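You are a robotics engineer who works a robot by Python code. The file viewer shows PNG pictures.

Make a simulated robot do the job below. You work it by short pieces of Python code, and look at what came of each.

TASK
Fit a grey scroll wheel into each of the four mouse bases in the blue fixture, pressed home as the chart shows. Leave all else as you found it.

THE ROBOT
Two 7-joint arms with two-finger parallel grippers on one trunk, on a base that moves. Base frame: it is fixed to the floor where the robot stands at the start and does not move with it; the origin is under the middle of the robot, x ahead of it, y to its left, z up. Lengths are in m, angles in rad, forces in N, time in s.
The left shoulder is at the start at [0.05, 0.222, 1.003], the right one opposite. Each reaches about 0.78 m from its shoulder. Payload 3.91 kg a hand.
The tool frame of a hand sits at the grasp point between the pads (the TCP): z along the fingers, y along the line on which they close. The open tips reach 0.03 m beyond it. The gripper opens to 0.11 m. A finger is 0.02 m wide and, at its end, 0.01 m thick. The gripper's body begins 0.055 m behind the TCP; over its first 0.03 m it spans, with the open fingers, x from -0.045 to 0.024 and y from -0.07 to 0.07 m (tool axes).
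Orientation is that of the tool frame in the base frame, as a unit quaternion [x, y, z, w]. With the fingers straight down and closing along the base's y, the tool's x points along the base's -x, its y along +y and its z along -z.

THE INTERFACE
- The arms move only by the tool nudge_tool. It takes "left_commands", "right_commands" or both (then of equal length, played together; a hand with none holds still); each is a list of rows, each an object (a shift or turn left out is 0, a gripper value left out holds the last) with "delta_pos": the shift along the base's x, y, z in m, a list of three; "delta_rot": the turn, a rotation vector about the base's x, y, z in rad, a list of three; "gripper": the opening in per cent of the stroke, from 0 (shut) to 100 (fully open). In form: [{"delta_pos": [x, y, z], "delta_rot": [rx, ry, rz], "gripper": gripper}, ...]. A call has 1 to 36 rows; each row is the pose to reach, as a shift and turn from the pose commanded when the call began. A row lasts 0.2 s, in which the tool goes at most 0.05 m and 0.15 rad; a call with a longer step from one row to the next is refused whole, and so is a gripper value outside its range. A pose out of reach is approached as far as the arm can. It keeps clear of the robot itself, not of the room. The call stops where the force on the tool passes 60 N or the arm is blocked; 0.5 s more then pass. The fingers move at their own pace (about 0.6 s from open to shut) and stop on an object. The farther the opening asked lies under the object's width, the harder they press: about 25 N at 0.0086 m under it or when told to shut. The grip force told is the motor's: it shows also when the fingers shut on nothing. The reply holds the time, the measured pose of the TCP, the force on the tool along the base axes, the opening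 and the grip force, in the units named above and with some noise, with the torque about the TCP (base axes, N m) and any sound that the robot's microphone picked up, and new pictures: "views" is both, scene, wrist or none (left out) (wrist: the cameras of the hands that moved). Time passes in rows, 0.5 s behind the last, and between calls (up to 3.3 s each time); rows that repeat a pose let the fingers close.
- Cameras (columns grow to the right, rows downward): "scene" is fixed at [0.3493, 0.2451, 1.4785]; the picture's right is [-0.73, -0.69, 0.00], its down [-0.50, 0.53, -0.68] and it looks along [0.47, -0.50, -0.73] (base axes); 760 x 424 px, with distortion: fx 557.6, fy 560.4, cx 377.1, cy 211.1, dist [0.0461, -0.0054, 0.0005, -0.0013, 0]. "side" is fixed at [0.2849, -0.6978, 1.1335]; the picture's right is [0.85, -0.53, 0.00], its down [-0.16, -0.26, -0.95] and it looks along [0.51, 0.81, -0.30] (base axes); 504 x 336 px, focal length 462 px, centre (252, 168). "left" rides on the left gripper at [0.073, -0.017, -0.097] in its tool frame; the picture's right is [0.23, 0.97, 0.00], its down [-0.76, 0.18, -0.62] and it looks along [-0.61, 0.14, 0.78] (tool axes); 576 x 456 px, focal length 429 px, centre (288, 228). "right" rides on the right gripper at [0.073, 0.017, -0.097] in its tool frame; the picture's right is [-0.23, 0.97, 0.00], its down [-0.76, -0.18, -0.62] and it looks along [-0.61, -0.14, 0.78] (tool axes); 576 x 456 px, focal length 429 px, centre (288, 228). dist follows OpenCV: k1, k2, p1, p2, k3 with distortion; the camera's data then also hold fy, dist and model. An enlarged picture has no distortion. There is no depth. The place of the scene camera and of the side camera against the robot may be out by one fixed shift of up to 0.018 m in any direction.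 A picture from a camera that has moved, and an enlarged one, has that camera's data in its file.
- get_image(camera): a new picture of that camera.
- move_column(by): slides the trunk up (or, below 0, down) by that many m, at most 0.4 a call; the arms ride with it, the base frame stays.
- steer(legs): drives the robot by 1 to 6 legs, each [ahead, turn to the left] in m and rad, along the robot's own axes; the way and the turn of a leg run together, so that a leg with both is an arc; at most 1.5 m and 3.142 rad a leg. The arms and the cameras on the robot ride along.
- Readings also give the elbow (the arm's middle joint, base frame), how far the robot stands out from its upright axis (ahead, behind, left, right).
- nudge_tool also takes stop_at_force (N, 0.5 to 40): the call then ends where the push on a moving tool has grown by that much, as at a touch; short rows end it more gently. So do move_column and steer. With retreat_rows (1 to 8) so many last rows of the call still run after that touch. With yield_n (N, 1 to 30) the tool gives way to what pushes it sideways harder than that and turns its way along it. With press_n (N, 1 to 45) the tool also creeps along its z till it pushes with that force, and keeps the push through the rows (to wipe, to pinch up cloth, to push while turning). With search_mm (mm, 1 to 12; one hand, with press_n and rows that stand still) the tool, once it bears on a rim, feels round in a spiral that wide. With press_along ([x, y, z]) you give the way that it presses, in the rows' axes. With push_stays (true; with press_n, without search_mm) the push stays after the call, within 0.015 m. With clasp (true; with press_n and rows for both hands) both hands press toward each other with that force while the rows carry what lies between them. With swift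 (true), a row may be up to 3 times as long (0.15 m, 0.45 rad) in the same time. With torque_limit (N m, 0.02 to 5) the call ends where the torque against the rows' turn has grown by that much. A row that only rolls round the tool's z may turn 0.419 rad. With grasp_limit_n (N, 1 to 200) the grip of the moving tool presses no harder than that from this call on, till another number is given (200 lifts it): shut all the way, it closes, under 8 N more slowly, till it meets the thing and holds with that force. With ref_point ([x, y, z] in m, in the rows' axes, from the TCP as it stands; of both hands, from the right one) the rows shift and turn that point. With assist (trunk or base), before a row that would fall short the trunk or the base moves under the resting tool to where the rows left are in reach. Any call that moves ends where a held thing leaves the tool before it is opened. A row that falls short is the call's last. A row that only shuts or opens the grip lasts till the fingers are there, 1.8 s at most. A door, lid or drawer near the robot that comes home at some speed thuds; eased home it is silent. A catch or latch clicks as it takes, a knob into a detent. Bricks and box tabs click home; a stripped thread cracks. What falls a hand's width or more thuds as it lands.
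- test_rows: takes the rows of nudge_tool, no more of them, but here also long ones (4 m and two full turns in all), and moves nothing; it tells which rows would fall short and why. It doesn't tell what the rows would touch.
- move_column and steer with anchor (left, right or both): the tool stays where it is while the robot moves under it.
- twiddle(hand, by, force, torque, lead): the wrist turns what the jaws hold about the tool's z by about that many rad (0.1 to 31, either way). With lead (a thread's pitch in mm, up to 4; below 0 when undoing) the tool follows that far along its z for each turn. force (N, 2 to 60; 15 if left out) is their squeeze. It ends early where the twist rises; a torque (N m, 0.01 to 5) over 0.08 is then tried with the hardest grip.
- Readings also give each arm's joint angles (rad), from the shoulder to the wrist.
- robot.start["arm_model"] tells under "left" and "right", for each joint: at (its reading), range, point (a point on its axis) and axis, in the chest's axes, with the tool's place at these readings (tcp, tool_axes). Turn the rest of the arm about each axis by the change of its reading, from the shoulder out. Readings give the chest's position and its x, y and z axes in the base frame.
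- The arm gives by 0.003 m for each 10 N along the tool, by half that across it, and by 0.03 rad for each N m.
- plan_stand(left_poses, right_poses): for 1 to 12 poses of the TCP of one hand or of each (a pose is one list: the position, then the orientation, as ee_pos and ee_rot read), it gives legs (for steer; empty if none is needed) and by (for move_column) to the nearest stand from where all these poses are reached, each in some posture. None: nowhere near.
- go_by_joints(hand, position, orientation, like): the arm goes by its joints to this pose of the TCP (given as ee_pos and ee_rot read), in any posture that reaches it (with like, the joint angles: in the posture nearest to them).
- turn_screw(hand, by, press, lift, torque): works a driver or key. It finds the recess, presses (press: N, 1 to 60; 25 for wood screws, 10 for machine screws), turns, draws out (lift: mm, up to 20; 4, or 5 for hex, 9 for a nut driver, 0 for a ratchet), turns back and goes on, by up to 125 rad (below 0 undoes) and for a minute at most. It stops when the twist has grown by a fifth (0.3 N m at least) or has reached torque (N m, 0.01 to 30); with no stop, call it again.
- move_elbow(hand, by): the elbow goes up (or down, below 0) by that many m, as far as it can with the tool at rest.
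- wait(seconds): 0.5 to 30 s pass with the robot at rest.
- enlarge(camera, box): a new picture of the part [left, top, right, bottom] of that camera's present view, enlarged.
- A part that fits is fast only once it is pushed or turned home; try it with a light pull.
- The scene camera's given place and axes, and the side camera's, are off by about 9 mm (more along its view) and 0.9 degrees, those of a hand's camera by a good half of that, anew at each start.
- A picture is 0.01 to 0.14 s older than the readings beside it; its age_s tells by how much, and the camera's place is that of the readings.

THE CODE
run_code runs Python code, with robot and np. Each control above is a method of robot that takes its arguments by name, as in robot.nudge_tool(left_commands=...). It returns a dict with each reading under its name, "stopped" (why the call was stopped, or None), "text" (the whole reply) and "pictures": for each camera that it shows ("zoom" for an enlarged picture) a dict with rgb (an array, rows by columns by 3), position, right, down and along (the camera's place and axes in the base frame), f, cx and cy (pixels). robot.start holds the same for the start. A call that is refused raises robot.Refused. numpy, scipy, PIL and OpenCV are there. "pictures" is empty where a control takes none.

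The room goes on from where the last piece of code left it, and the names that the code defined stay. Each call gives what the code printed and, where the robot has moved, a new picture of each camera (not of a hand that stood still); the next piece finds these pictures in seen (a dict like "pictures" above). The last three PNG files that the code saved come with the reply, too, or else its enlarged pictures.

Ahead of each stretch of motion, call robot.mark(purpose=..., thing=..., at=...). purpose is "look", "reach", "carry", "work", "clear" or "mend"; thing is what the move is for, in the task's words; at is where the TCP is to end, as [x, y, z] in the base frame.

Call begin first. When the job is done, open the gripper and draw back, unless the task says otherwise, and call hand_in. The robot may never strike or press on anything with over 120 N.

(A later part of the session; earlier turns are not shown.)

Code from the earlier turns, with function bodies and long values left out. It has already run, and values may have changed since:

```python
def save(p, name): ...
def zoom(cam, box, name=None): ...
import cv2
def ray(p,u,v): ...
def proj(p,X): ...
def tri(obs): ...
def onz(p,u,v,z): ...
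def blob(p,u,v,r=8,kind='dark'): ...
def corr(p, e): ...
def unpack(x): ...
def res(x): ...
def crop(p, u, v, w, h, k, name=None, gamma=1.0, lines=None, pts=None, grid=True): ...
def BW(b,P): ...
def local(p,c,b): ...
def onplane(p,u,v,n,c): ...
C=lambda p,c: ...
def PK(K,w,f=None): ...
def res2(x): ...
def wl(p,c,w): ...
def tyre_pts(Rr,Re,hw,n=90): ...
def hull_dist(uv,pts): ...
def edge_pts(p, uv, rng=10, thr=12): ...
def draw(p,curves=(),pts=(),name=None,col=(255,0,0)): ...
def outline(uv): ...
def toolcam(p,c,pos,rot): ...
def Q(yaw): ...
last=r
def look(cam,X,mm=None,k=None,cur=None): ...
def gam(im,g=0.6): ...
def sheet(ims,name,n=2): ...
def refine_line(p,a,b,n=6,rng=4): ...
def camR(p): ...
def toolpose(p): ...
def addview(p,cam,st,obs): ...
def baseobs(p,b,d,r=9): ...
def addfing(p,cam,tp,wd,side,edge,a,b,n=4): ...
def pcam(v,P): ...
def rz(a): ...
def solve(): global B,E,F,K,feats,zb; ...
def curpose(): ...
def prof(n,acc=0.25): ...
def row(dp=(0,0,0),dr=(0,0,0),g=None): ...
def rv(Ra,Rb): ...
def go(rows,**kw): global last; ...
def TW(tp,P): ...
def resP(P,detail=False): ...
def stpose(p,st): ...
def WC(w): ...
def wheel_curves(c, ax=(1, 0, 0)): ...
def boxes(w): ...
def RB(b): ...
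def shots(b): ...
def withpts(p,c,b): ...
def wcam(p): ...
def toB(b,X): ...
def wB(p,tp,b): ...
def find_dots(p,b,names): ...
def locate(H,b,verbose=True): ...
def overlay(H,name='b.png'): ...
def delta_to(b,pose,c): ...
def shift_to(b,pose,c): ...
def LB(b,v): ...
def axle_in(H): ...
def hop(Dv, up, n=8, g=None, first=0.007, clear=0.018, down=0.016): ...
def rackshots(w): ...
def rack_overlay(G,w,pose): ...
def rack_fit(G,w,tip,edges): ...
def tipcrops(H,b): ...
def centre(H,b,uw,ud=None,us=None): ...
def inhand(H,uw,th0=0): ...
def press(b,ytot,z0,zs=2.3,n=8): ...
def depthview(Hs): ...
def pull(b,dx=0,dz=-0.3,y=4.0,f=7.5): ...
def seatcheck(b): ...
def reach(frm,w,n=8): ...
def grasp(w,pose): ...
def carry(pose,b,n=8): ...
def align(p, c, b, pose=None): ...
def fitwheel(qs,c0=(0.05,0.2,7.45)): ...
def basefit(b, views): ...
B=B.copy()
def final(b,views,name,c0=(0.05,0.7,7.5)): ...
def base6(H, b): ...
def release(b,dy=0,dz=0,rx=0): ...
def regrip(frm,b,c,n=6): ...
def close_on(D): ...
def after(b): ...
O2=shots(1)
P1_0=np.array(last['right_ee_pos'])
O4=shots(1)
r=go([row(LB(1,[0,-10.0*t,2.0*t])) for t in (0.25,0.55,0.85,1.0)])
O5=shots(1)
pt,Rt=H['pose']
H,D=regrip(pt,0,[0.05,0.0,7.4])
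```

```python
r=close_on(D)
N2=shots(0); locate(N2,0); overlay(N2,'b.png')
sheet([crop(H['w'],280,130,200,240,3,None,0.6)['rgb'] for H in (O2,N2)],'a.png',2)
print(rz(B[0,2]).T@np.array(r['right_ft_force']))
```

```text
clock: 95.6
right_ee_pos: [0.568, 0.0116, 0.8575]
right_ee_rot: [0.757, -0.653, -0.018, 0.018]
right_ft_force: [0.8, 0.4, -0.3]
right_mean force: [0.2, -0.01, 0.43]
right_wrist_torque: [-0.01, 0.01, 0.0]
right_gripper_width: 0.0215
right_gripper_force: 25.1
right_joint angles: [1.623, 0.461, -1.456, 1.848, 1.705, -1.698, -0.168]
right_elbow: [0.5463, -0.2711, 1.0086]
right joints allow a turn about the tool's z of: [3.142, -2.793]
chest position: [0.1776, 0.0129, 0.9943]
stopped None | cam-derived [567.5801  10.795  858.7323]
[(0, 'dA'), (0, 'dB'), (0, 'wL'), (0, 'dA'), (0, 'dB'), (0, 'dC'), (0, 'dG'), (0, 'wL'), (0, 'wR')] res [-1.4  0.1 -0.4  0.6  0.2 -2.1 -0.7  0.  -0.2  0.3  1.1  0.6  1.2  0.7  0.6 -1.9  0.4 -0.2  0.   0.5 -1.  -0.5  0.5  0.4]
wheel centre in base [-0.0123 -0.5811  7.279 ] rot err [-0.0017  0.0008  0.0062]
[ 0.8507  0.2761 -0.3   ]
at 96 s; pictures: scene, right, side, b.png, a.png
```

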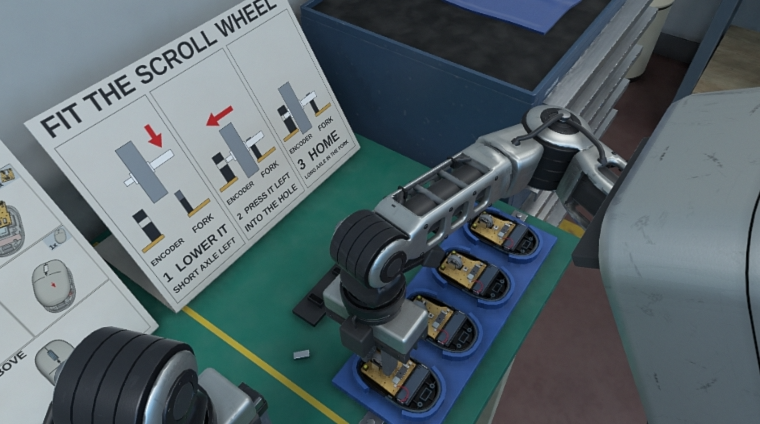

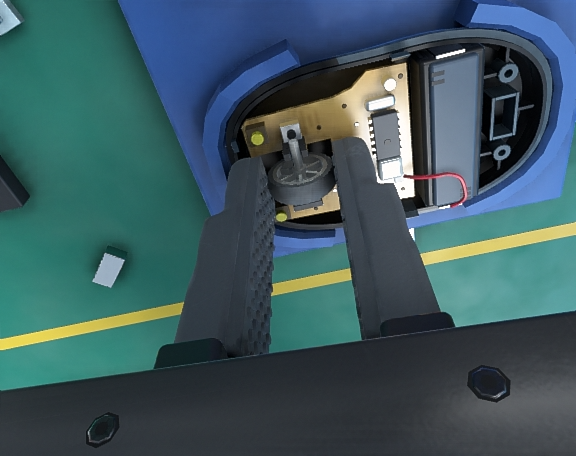

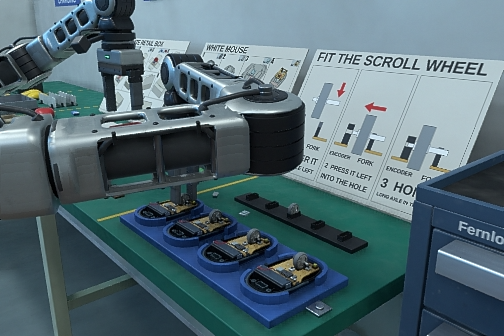

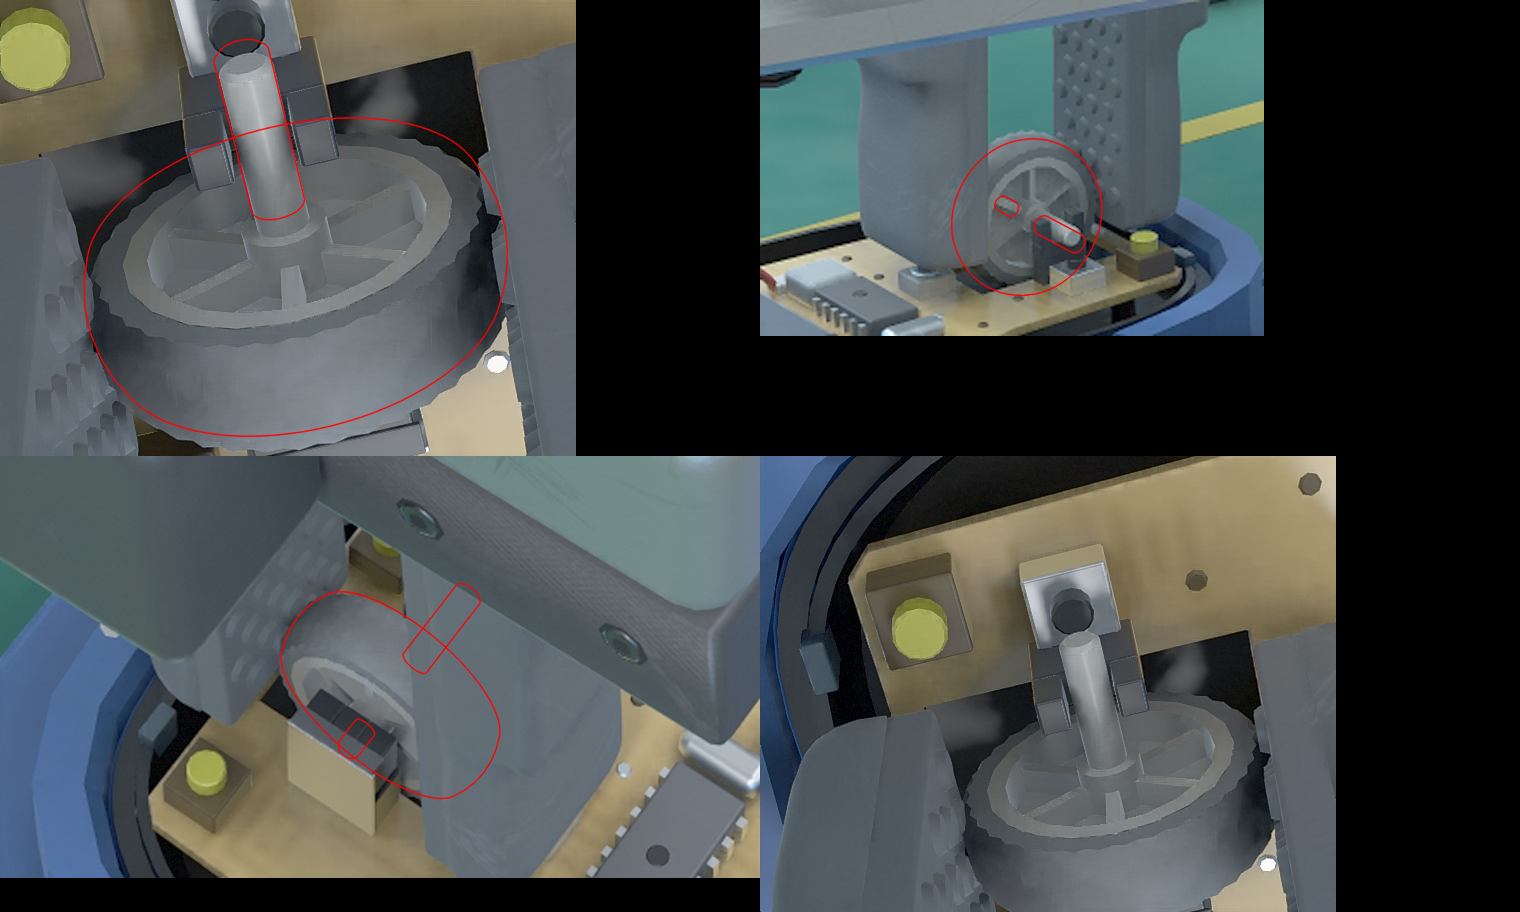

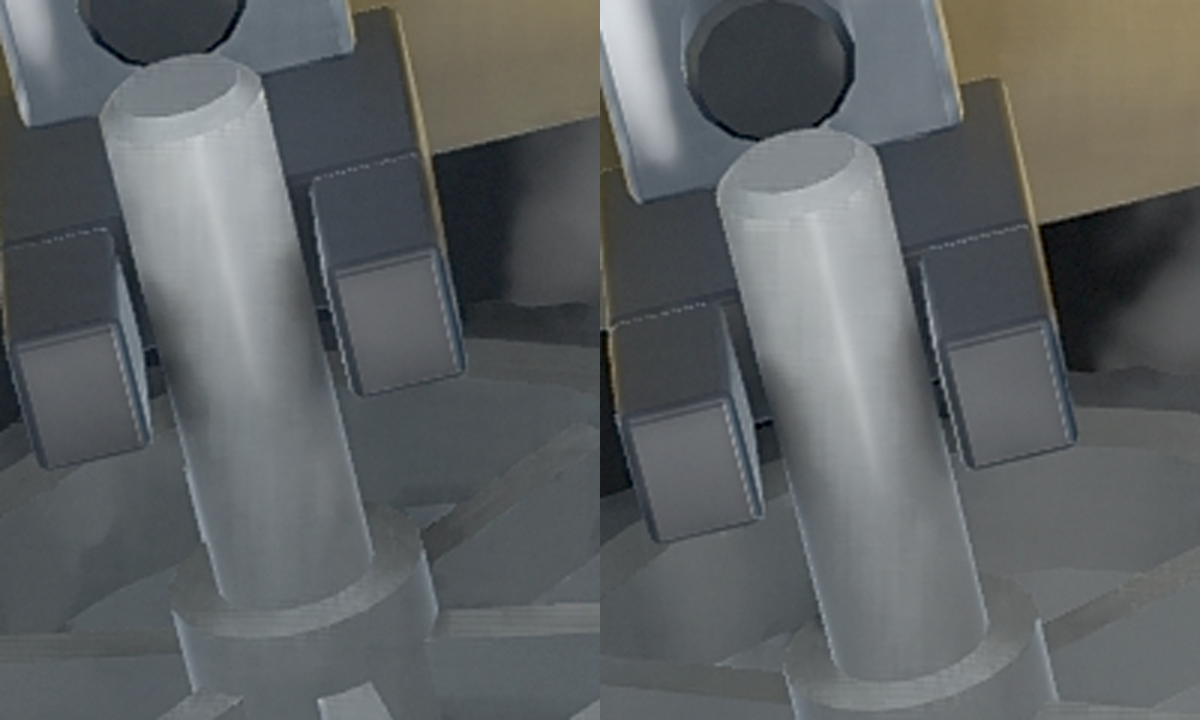

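```python
robot.mark(purpose='work',thing='grey scroll wheel',at=[float(v) for v in np.array(last['right_ee_pos'])+LB(0,[0,2.0,0])])
P0_0=np.array(last['right_ee_pos'])
r=go([row(LB(0,[0.2*t,11.8*t,-3.3*min(1,t*1.15)])) for t in (0.12,0.26,0.40,0.54,0.67,0.78,0.87,0.94,1.0)],stop_at_force=27)
N3=shots(0); locate(N3,0)
sheet([crop(H['w'],280,130,200,240,3,None,0.6)['rgb'] for H in (N2,N3)],'a.png',2)
overlay(N3,'b.png')
print(rz(B[0,2]).T@(np.array(r['right_ee_pos'])-P0_0)*1000, rz(B[0,2]).T@np.array(r['right_ft_force']))
```

```text
clock: 97.6
right_ee_pos: [0.5666, 0.0153, 0.8559]
right_ee_rot: [0.754, -0.656, -0.007, 0.027]
right_ft_force: [2.1, -21.6, 6.7]
right_wrist_torque: [-0.65, -0.01, 0.01]
right_gripper_width: 0.0216
right_gripper_force: 24.9
right_joint angles: [1.628, 0.426, -1.464, 1.824, 1.702, -1.721, -0.152]
right_elbow: [0.5485, -0.2636, 1.0105]
right joints allow a turn about the tool's z of: [3.142, -2.793]
chest position: [0.1775, 0.0119, 0.9931]
stopped None | cam-derived [566.3839  14.7914 857.0371]
[(0, 'dA'), (0, 'wL'), (0, 'dA'), (0, 'dB'), (0, 'dC'), (0, 'dG'), (0, 'wL'), (0, 'wR')] res [ 0.8 -1.8  0.7  1.2  0.5 -1.3 -0.1 -0.7 -3.4  0.7 -1.1  3.9 -0.1  1.2 -0.3 -0.7  0.5 -0.6  0.   1.   0.1 -1.1]
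wheel centre in base [0.0939 1.22   7.3767] rot err [ 0.0264 -0.0004  0.0123]
[-0.832   3.8675 -1.6   ] [ -1.1479 -21.6715   6.7   ]
at 98 s; pictures: scene, right, side, a.png, b.png
```

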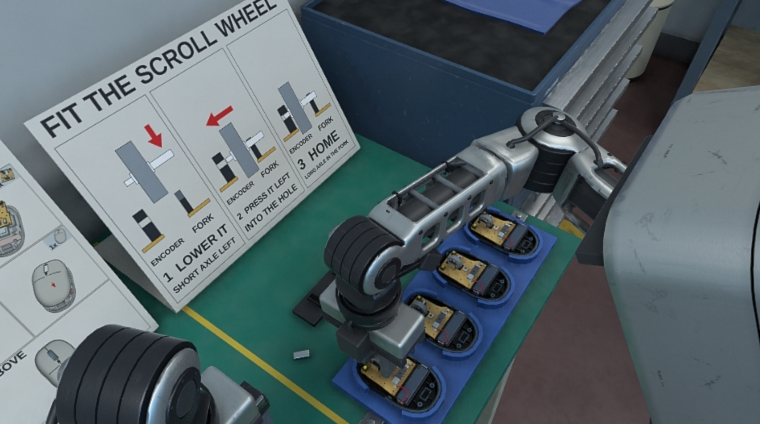

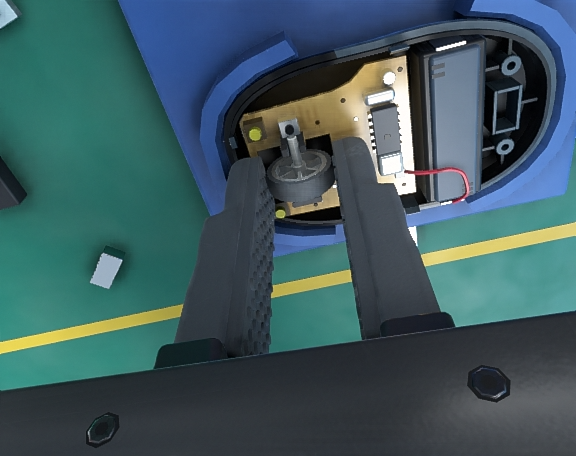

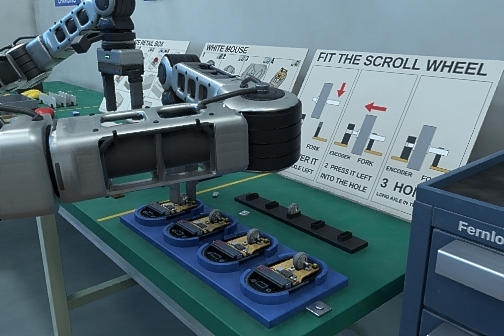

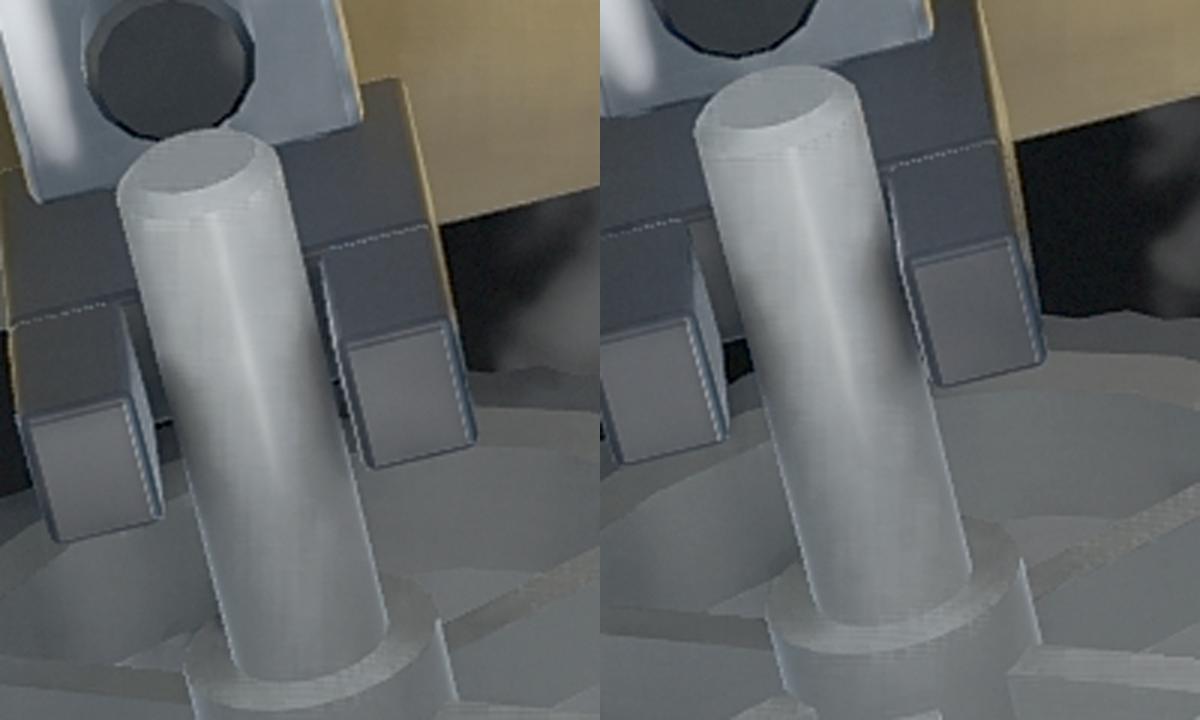

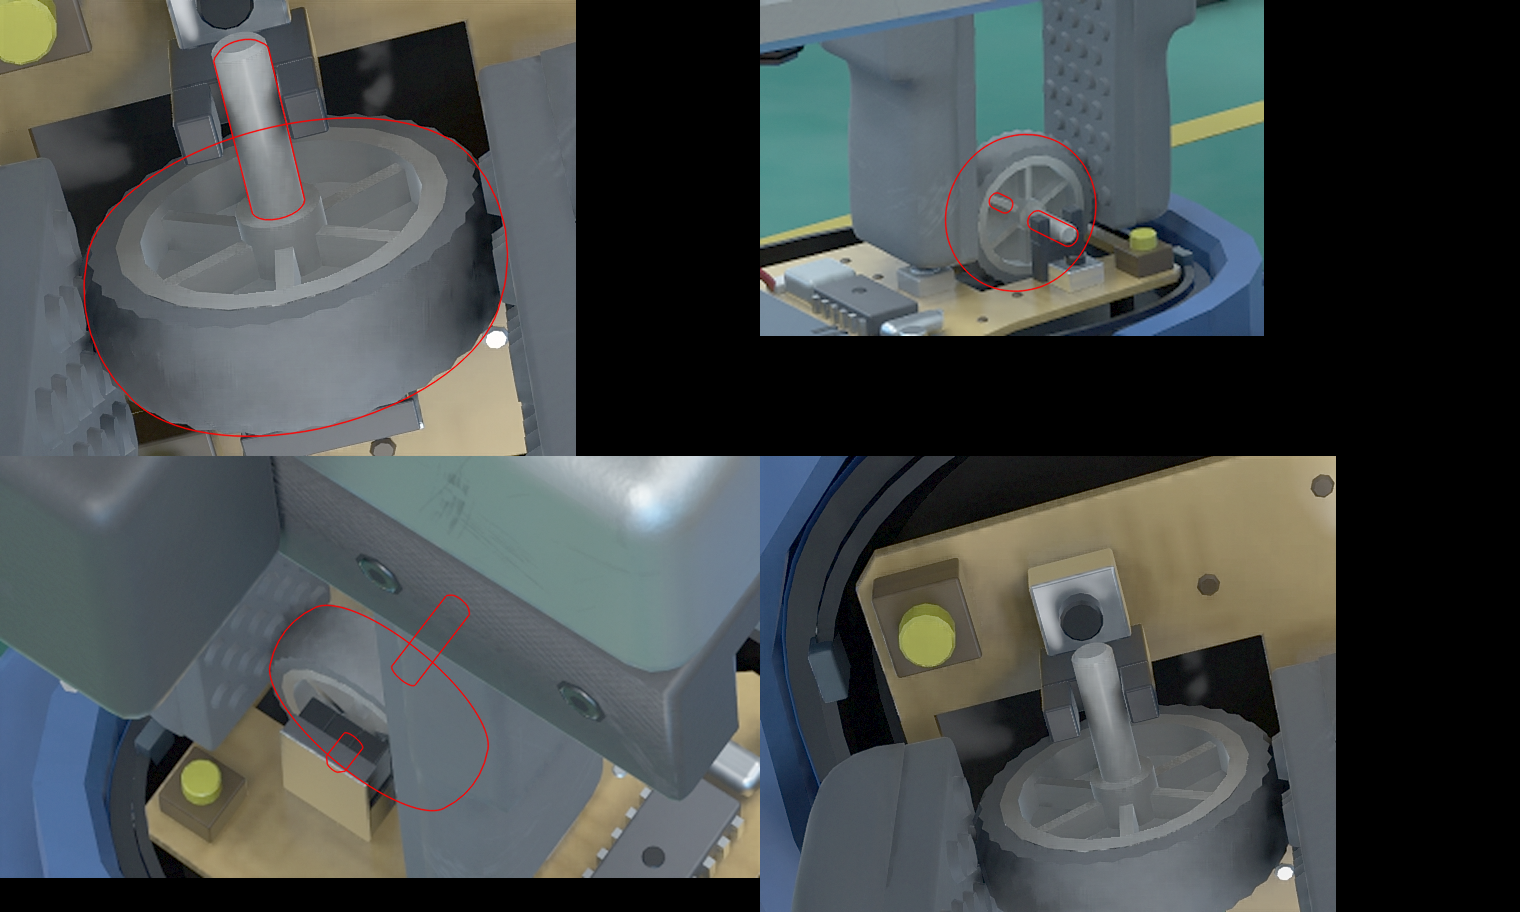

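```python
r=go([row(LB(0,[0,-9.3*t,1.9*t])) for t in (0.25,0.55,0.85,1.0)])
N4=shots(0); locate(N4,0)
sheet([crop(H['w'],280,130,200,240,3,None,0.6)['rgb'] for H in (N2,N3,N4)],'a.png',3)
overlay(N4,'b.png')
print(rz(B[0,2]).T@(np.array(r['right_ee_pos'])-P0_0)*1000, rz(B[0,2]).T@np.array(r['right_ft_force']))
```

```text
clock: 98.6
right_ee_pos: [0.5669, 0.0154, 0.8562]
right_ee_rot: [0.754, -0.656, -0.015, 0.021]
right_ft_force: [0.5, -3.0, -0.5]
right_wrist_torque: [-0.15, 0.06, -0.1]
right_gripper_width: 0.0215
right_gripper_force: 25.3
right_joint angles: [1.621, 0.447, -1.456, 1.838, 1.703, -1.705, -0.161]
right_elbow: [0.5507, -0.2664, 1.0116]
right joints allow a turn about the tool's z of: [3.142, -2.793]
chest position: [0.1762, 0.0134, 0.9939]
stopped None | cam-derived [566.2946  12.867  856.7899]
[(0, 'dA'), (0, 'wL'), (0, 'dA'), (0, 'dB'), (0, 'dC'), (0, 'dG'), (0, 'wR')] res [ 0.3 -0.7  0.   0.6  0.4 -0.6  0.3 -0.3 -0.9  0.3 -0.8  2.7  0.1 -0.1  0.5  0.5 -0.1  0.6  0.1 -3. ]
wheel centre in base [0.053  1.4034 6.8372] rot err [ 0.0081 -0.0004  0.0133]
[-0.5204  3.9216 -1.3   ] [ 0.0466 -3.041  -0.5   ]
at 99 s; pictures: scene, side, a.png, b.png
```

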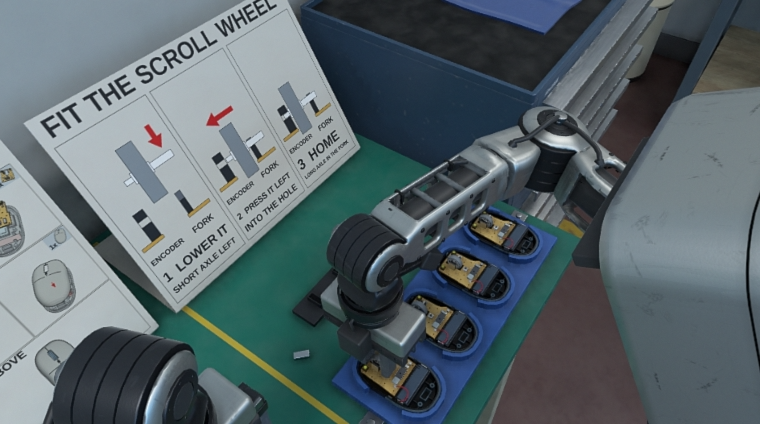

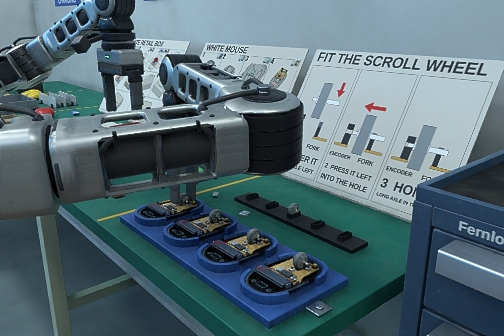

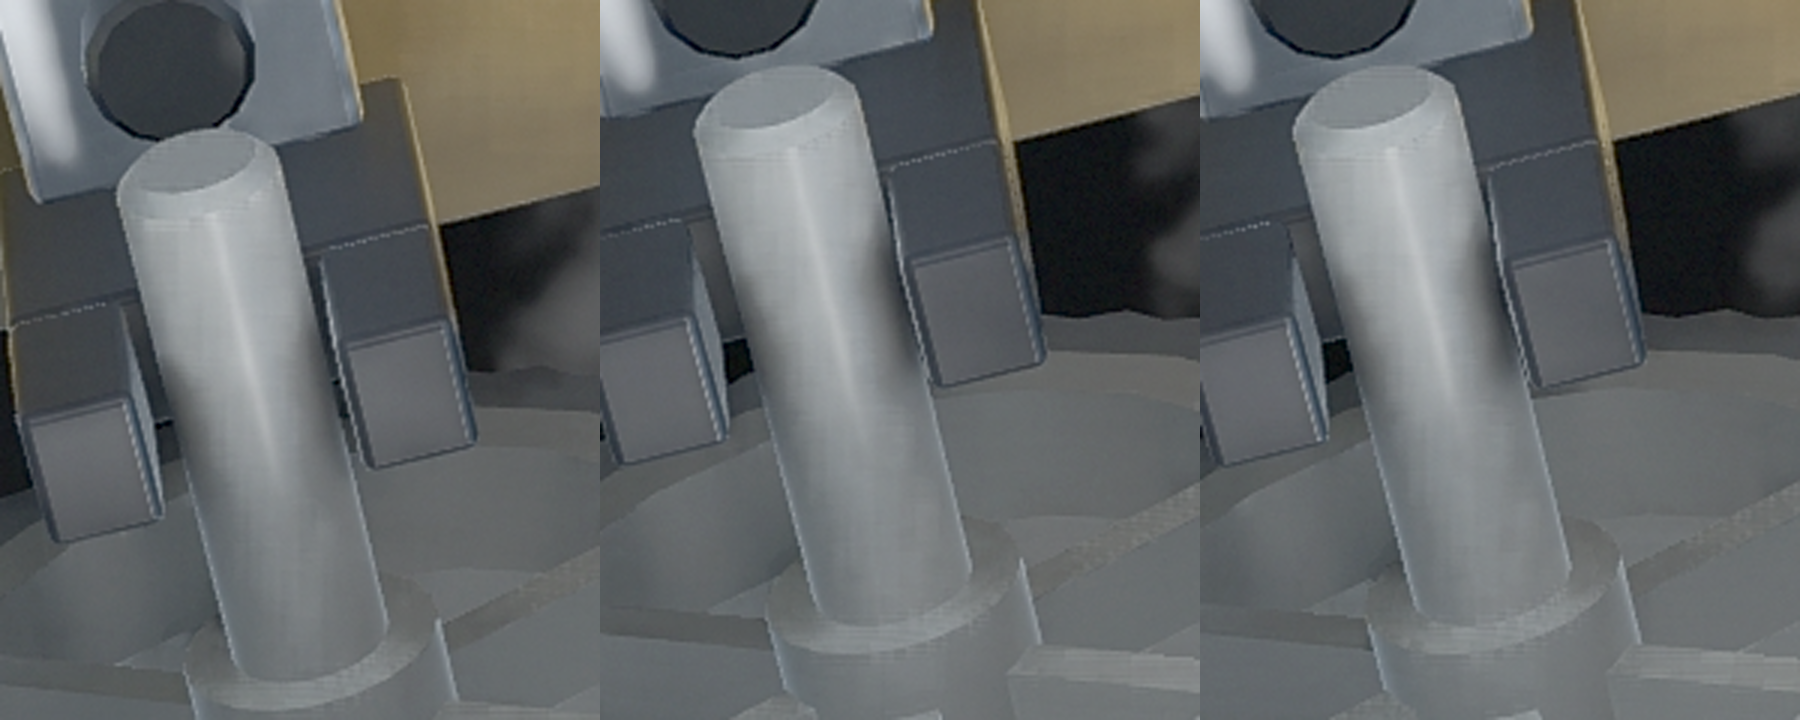

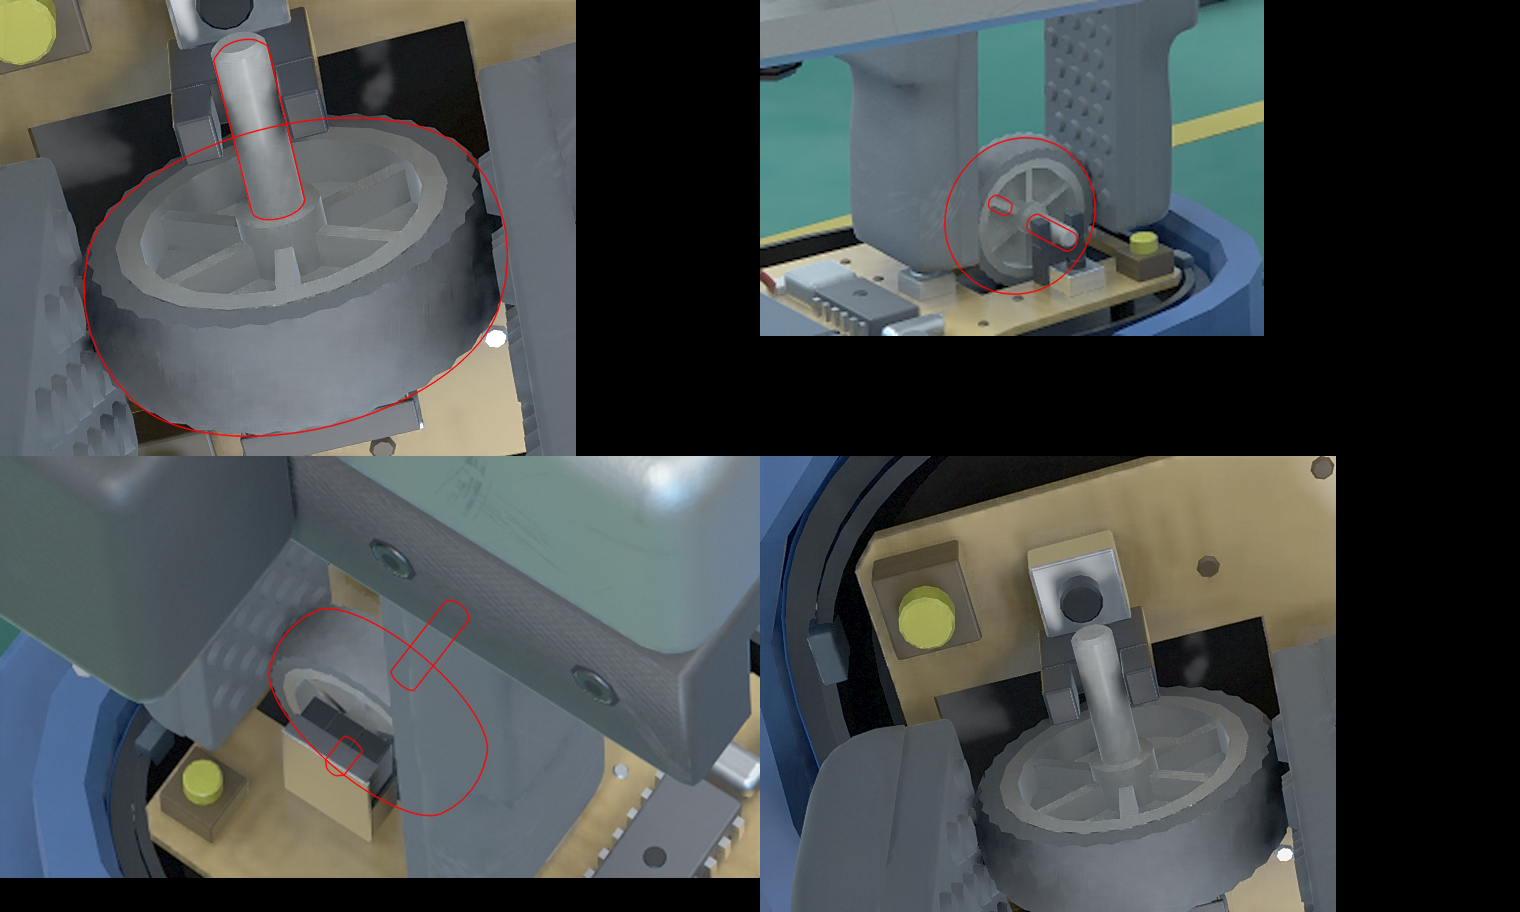

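```python
release(0,dy=-1.2,dz=0)
H=after(0); pt,Rt=H['pose']; N5=H
```

```text
clock: 100.2
right_ee_pos: [0.5651, 0.0147, 0.8757]
right_ee_rot: [0.757, -0.653, -0.019, 0.017]
right_ft_force: [-0.8, 0.1, 0.4]
right_wrist_torque: [0.0, -0.01, -0.04]
right_gripper_width: 0.0366
right_gripper_force: 0.0
right_joint angles: [1.648, 0.452, -1.422, 1.836, 1.74, -1.73, -0.166]
right_elbow: [0.5475, -0.2714, 1.0173]
right joints allow a turn about the tool's z of: [3.142, -2.793]
chest position: [0.1762, 0.0134, 0.994]
stopped None | cam-derived [566.4336  13.0466 876.8938]
base shift [0.0209 0.1877 5.4915] rms 0.09923686249713994 3
[(0, 'dA'), (0, 'dB'), (0, 'wL'), (0, 'dA'), (0, 'dB'), (0, 'dC'), (0, 'dD'), (0, 'dE'), (0, 'dF'), (0, 'wL'), (0, 'wR')] res [-0.2 -0.2 -0.1 -0.  -0.1 -0.  -0.2 -0.  -0.1 -0.1  0.   0.  -0.1 -0.2 -0.2  0.1  0.  -0.   0.5 -0.3  0.8  1.2 -0.4  0.4 -0.3 -0.1  0.1 -0.1]
wheel centre in base [-1.4199  1.6164 26.5566] rot err [-0.0059  0.001   0.0056]
base shift [0.0209 0.1877 5.4915] rms 0.09923686249713994 3
scene 3 [-0.0167 -0.0193] [0.1371 0.0298]
right 6 [0.0805 0.0515] [0.3486 0.3885]
wheel centre [-0.0109  0.708   7.6291]
at 100 s; pictures: scene, right, side, b.png, a.png
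```

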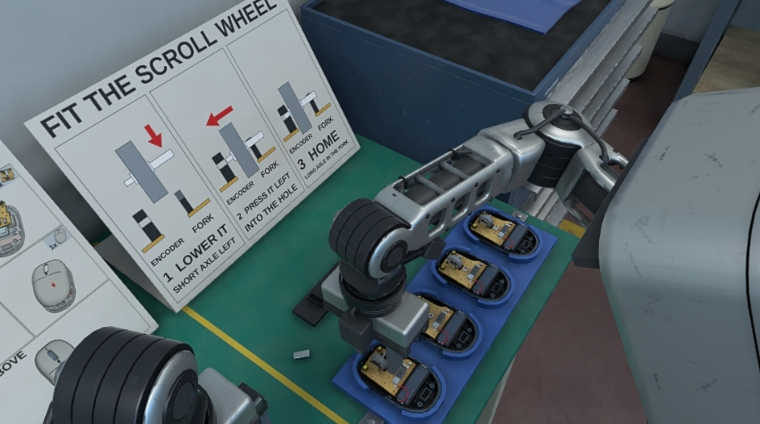

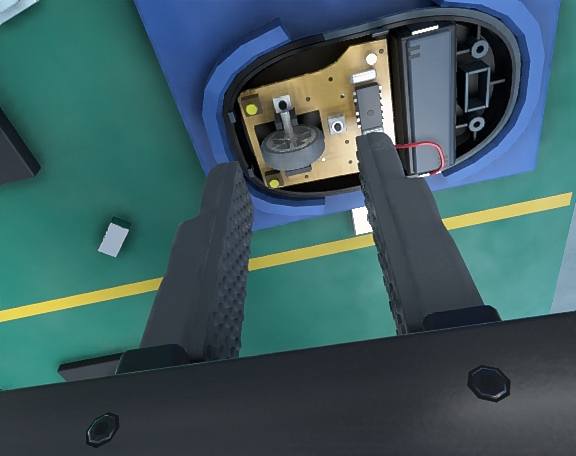

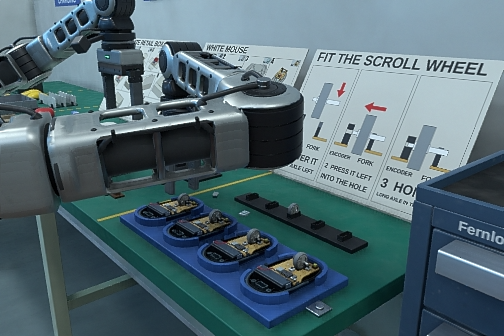

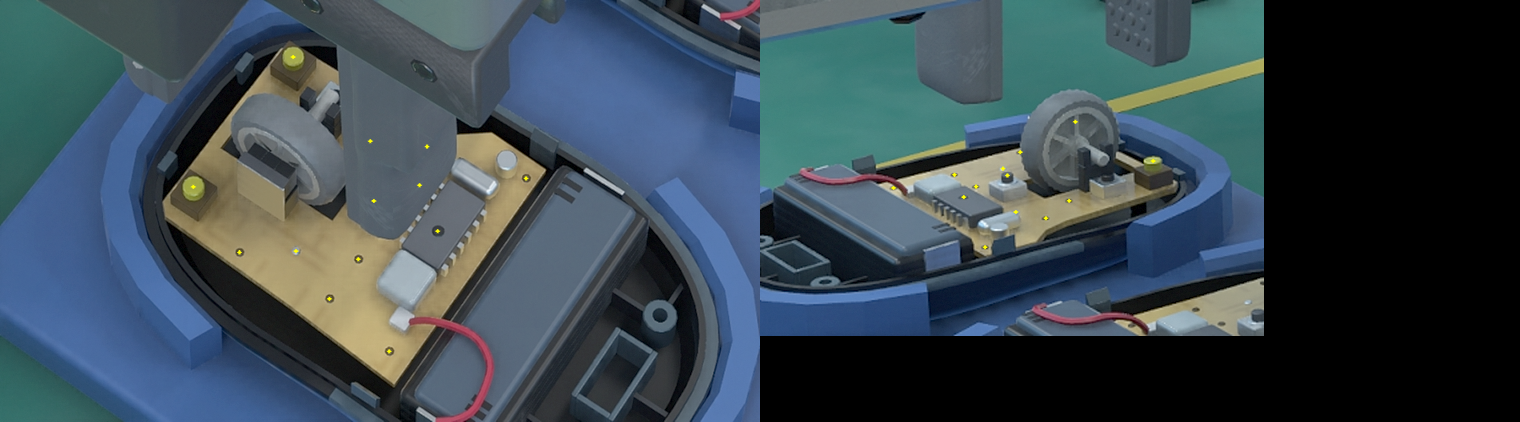

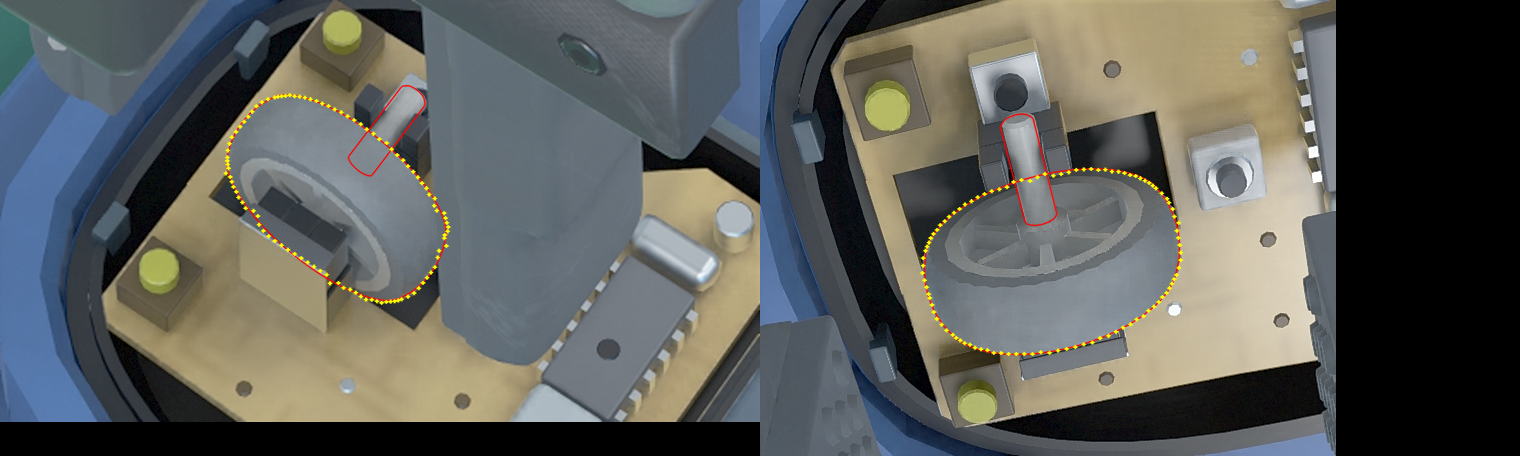

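```python
p0=np.array(last['right_ee_pos'])
Dv=LB(0,[-30,-150,0]); 
rows=[]
n=9
for i in range(1,n+1):
    t=i/n; s=0.5-0.5*np.cos(np.pi*t)
    rows.append(row([Dv[0]*s**1.4,Dv[1]*s**1.4,0.135*np.sin(np.pi/2*t)],g=33 if i<2 else min(100,33+(i-1)*14)))
tr=robot.test_rows(right_commands=rows); print(tr['text'])
```

```text
every row is in reach
at 100 s; pictures: scene, side
```

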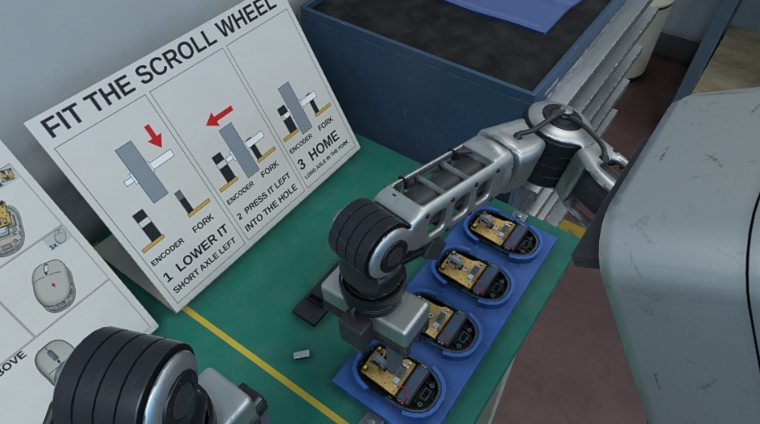

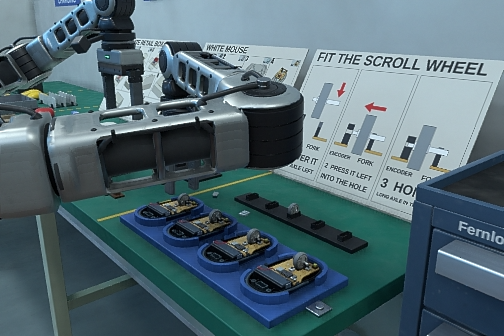

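```python
Dv=LB(0,[-30,-215,0]); rows=[]; n=11
for i in range(1,n+1):
    t=i/n; s=0.5-0.5*np.cos(np.pi*t)
    rows.append(row([Dv[0]*s**1.3,Dv[1]*s**1.3,0.135*np.sin(np.pi/2*t)],g=33 if i<3 else min(100,33+(i-2)*14)))
tr=robot.test_rows(right_commands=rows); print(tr['text'])
assert 'every row is in reach' in tr['text']
robot.mark(purpose='clear',thing='mouse bases',at=[float(v) for v in p0+[Dv[0],Dv[1],0.135]])
r=go(rows)
ims=[]
for b in range(4):
    ims.append(gam(look('scene',BW(b,[0,-1,7]),k=13)['rgb'],0.7))
sheet(ims,'a.png',2)
ims=[]
for b in range(4):
    p=look('side',BW(b,[0,-3,7]),mm=32)
    ims.append(cv2.resize(gam(p['rgb'],0.6),None,fx=1.5,fy=1.5,interpolation=cv2.INTER_CUBIC))
sheet(ims,'b.png',2)
now=robot.get_image(camera='scene')['pictures']['scene']; nows=robot.get_image(camera='side')['pictures']['side']
sp=robot.start['pictures']
sheet([sp['scene']['rgb'],now['rgb'],sp['side']['rgb'],nows['rgb']],'c.png',2)
```

```text
every row is in reach
clock: 102.9
right_ee_pos: [0.5695, -0.2042, 1.0122]
right_ee_rot: [0.757, -0.652, -0.02, 0.016]
right_ft_force: [-0.3, -0.3, 0.8]
right_wrist_torque: [0.02, 0.0, 0.01]
right_gripper_width: 0.1101
right_gripper_force: 0.1
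right_joint angles: [2.189, 1.051, -1.618, 1.871, 2.077, -1.96, -0.654]
right_elbow: [0.4313, -0.4259, 1.0924]
right joints allow a turn about the tool's z of: [3.84, -2.269]
chest position: [0.1782, 0.0142, 0.9964]
stopped None | cam-derived [ 569.2275 -204.22   1012.5501]
at 103 s; pictures: scene, right, side, a.png, b.png, c.png
```

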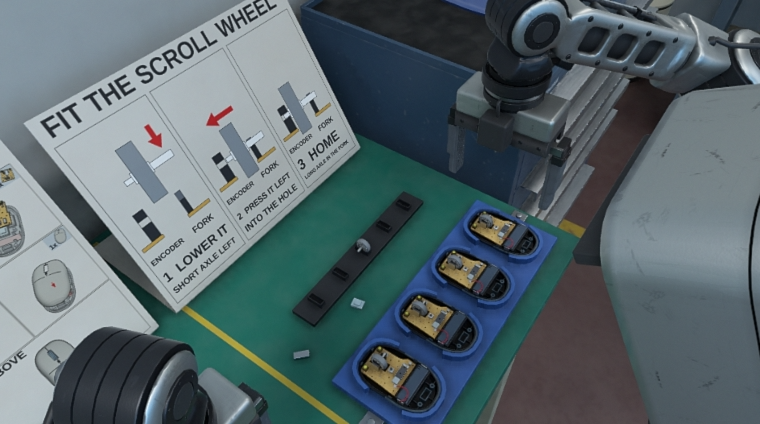

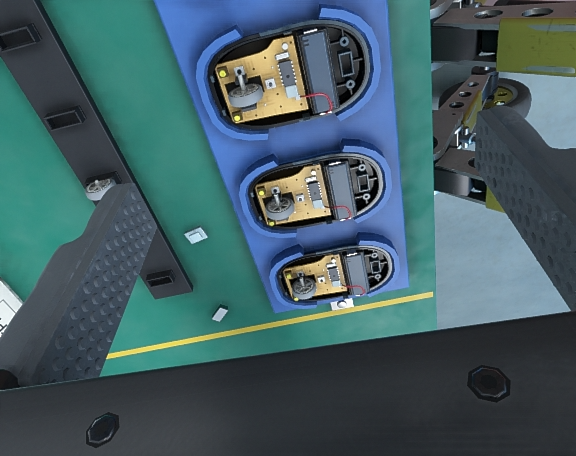

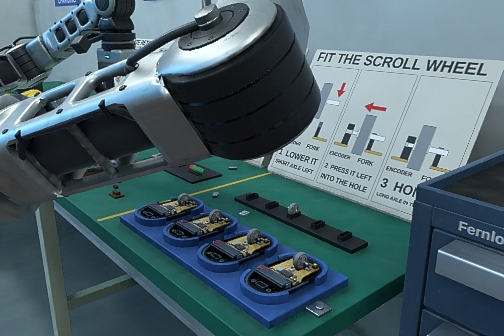

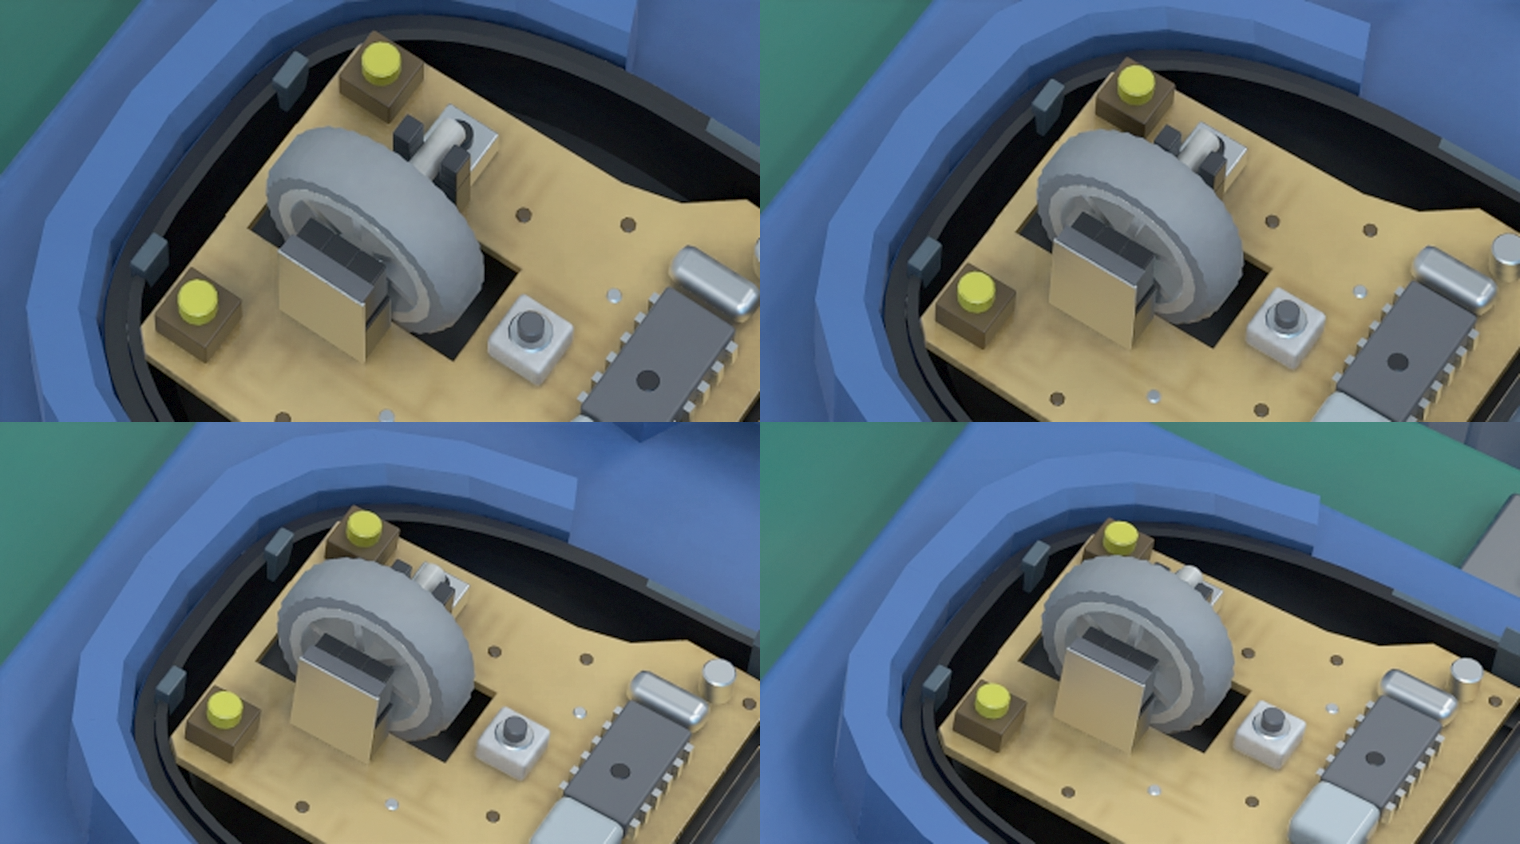

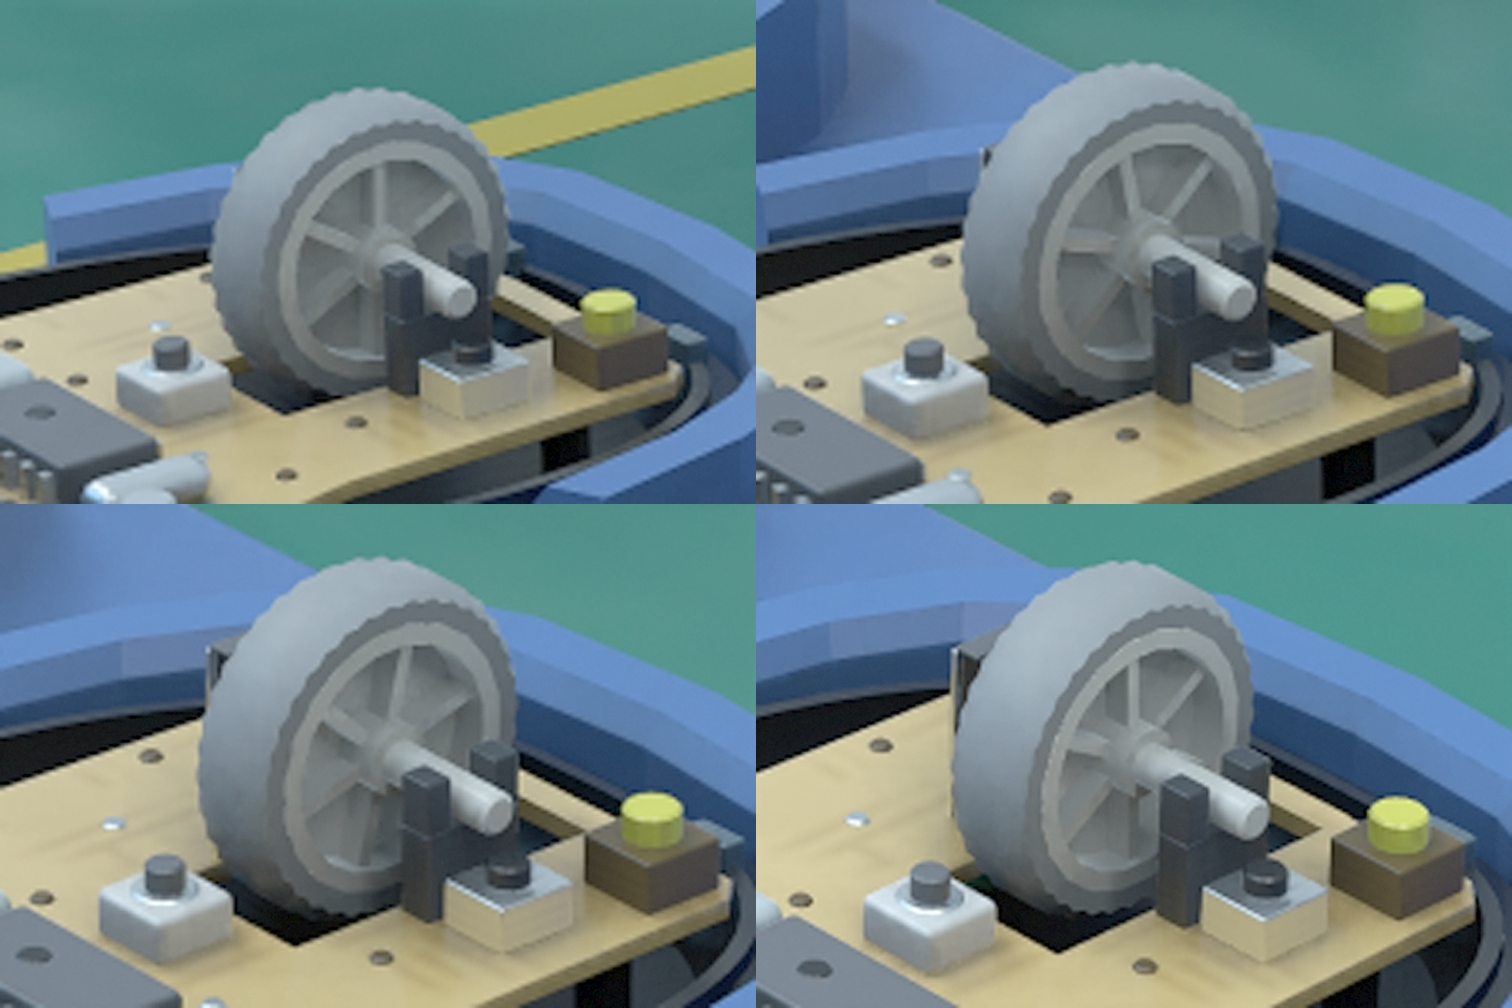

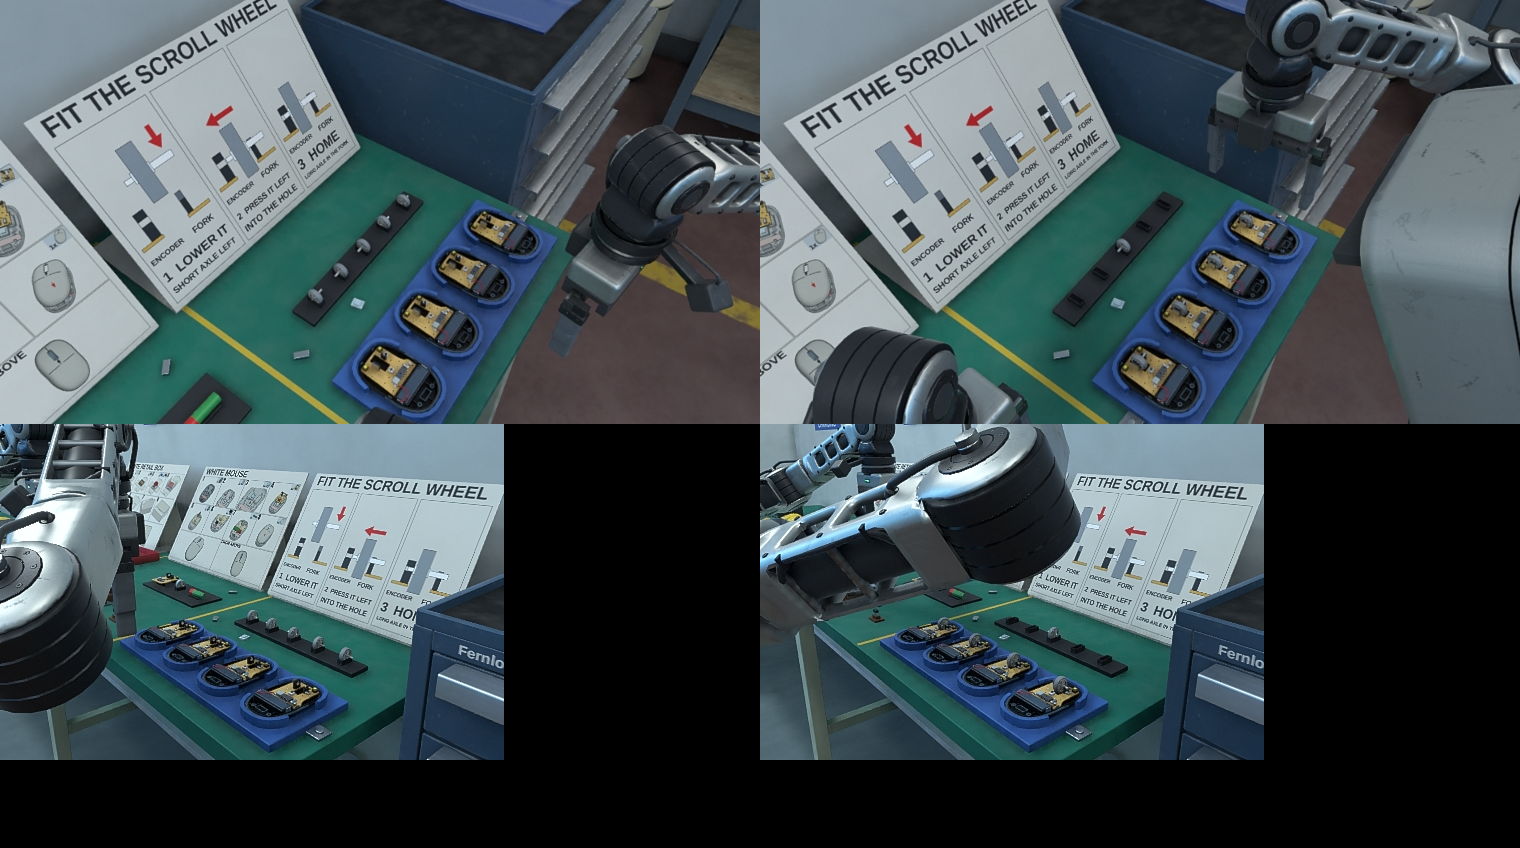

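Request:
hand_in()

```text
Handed in.
```

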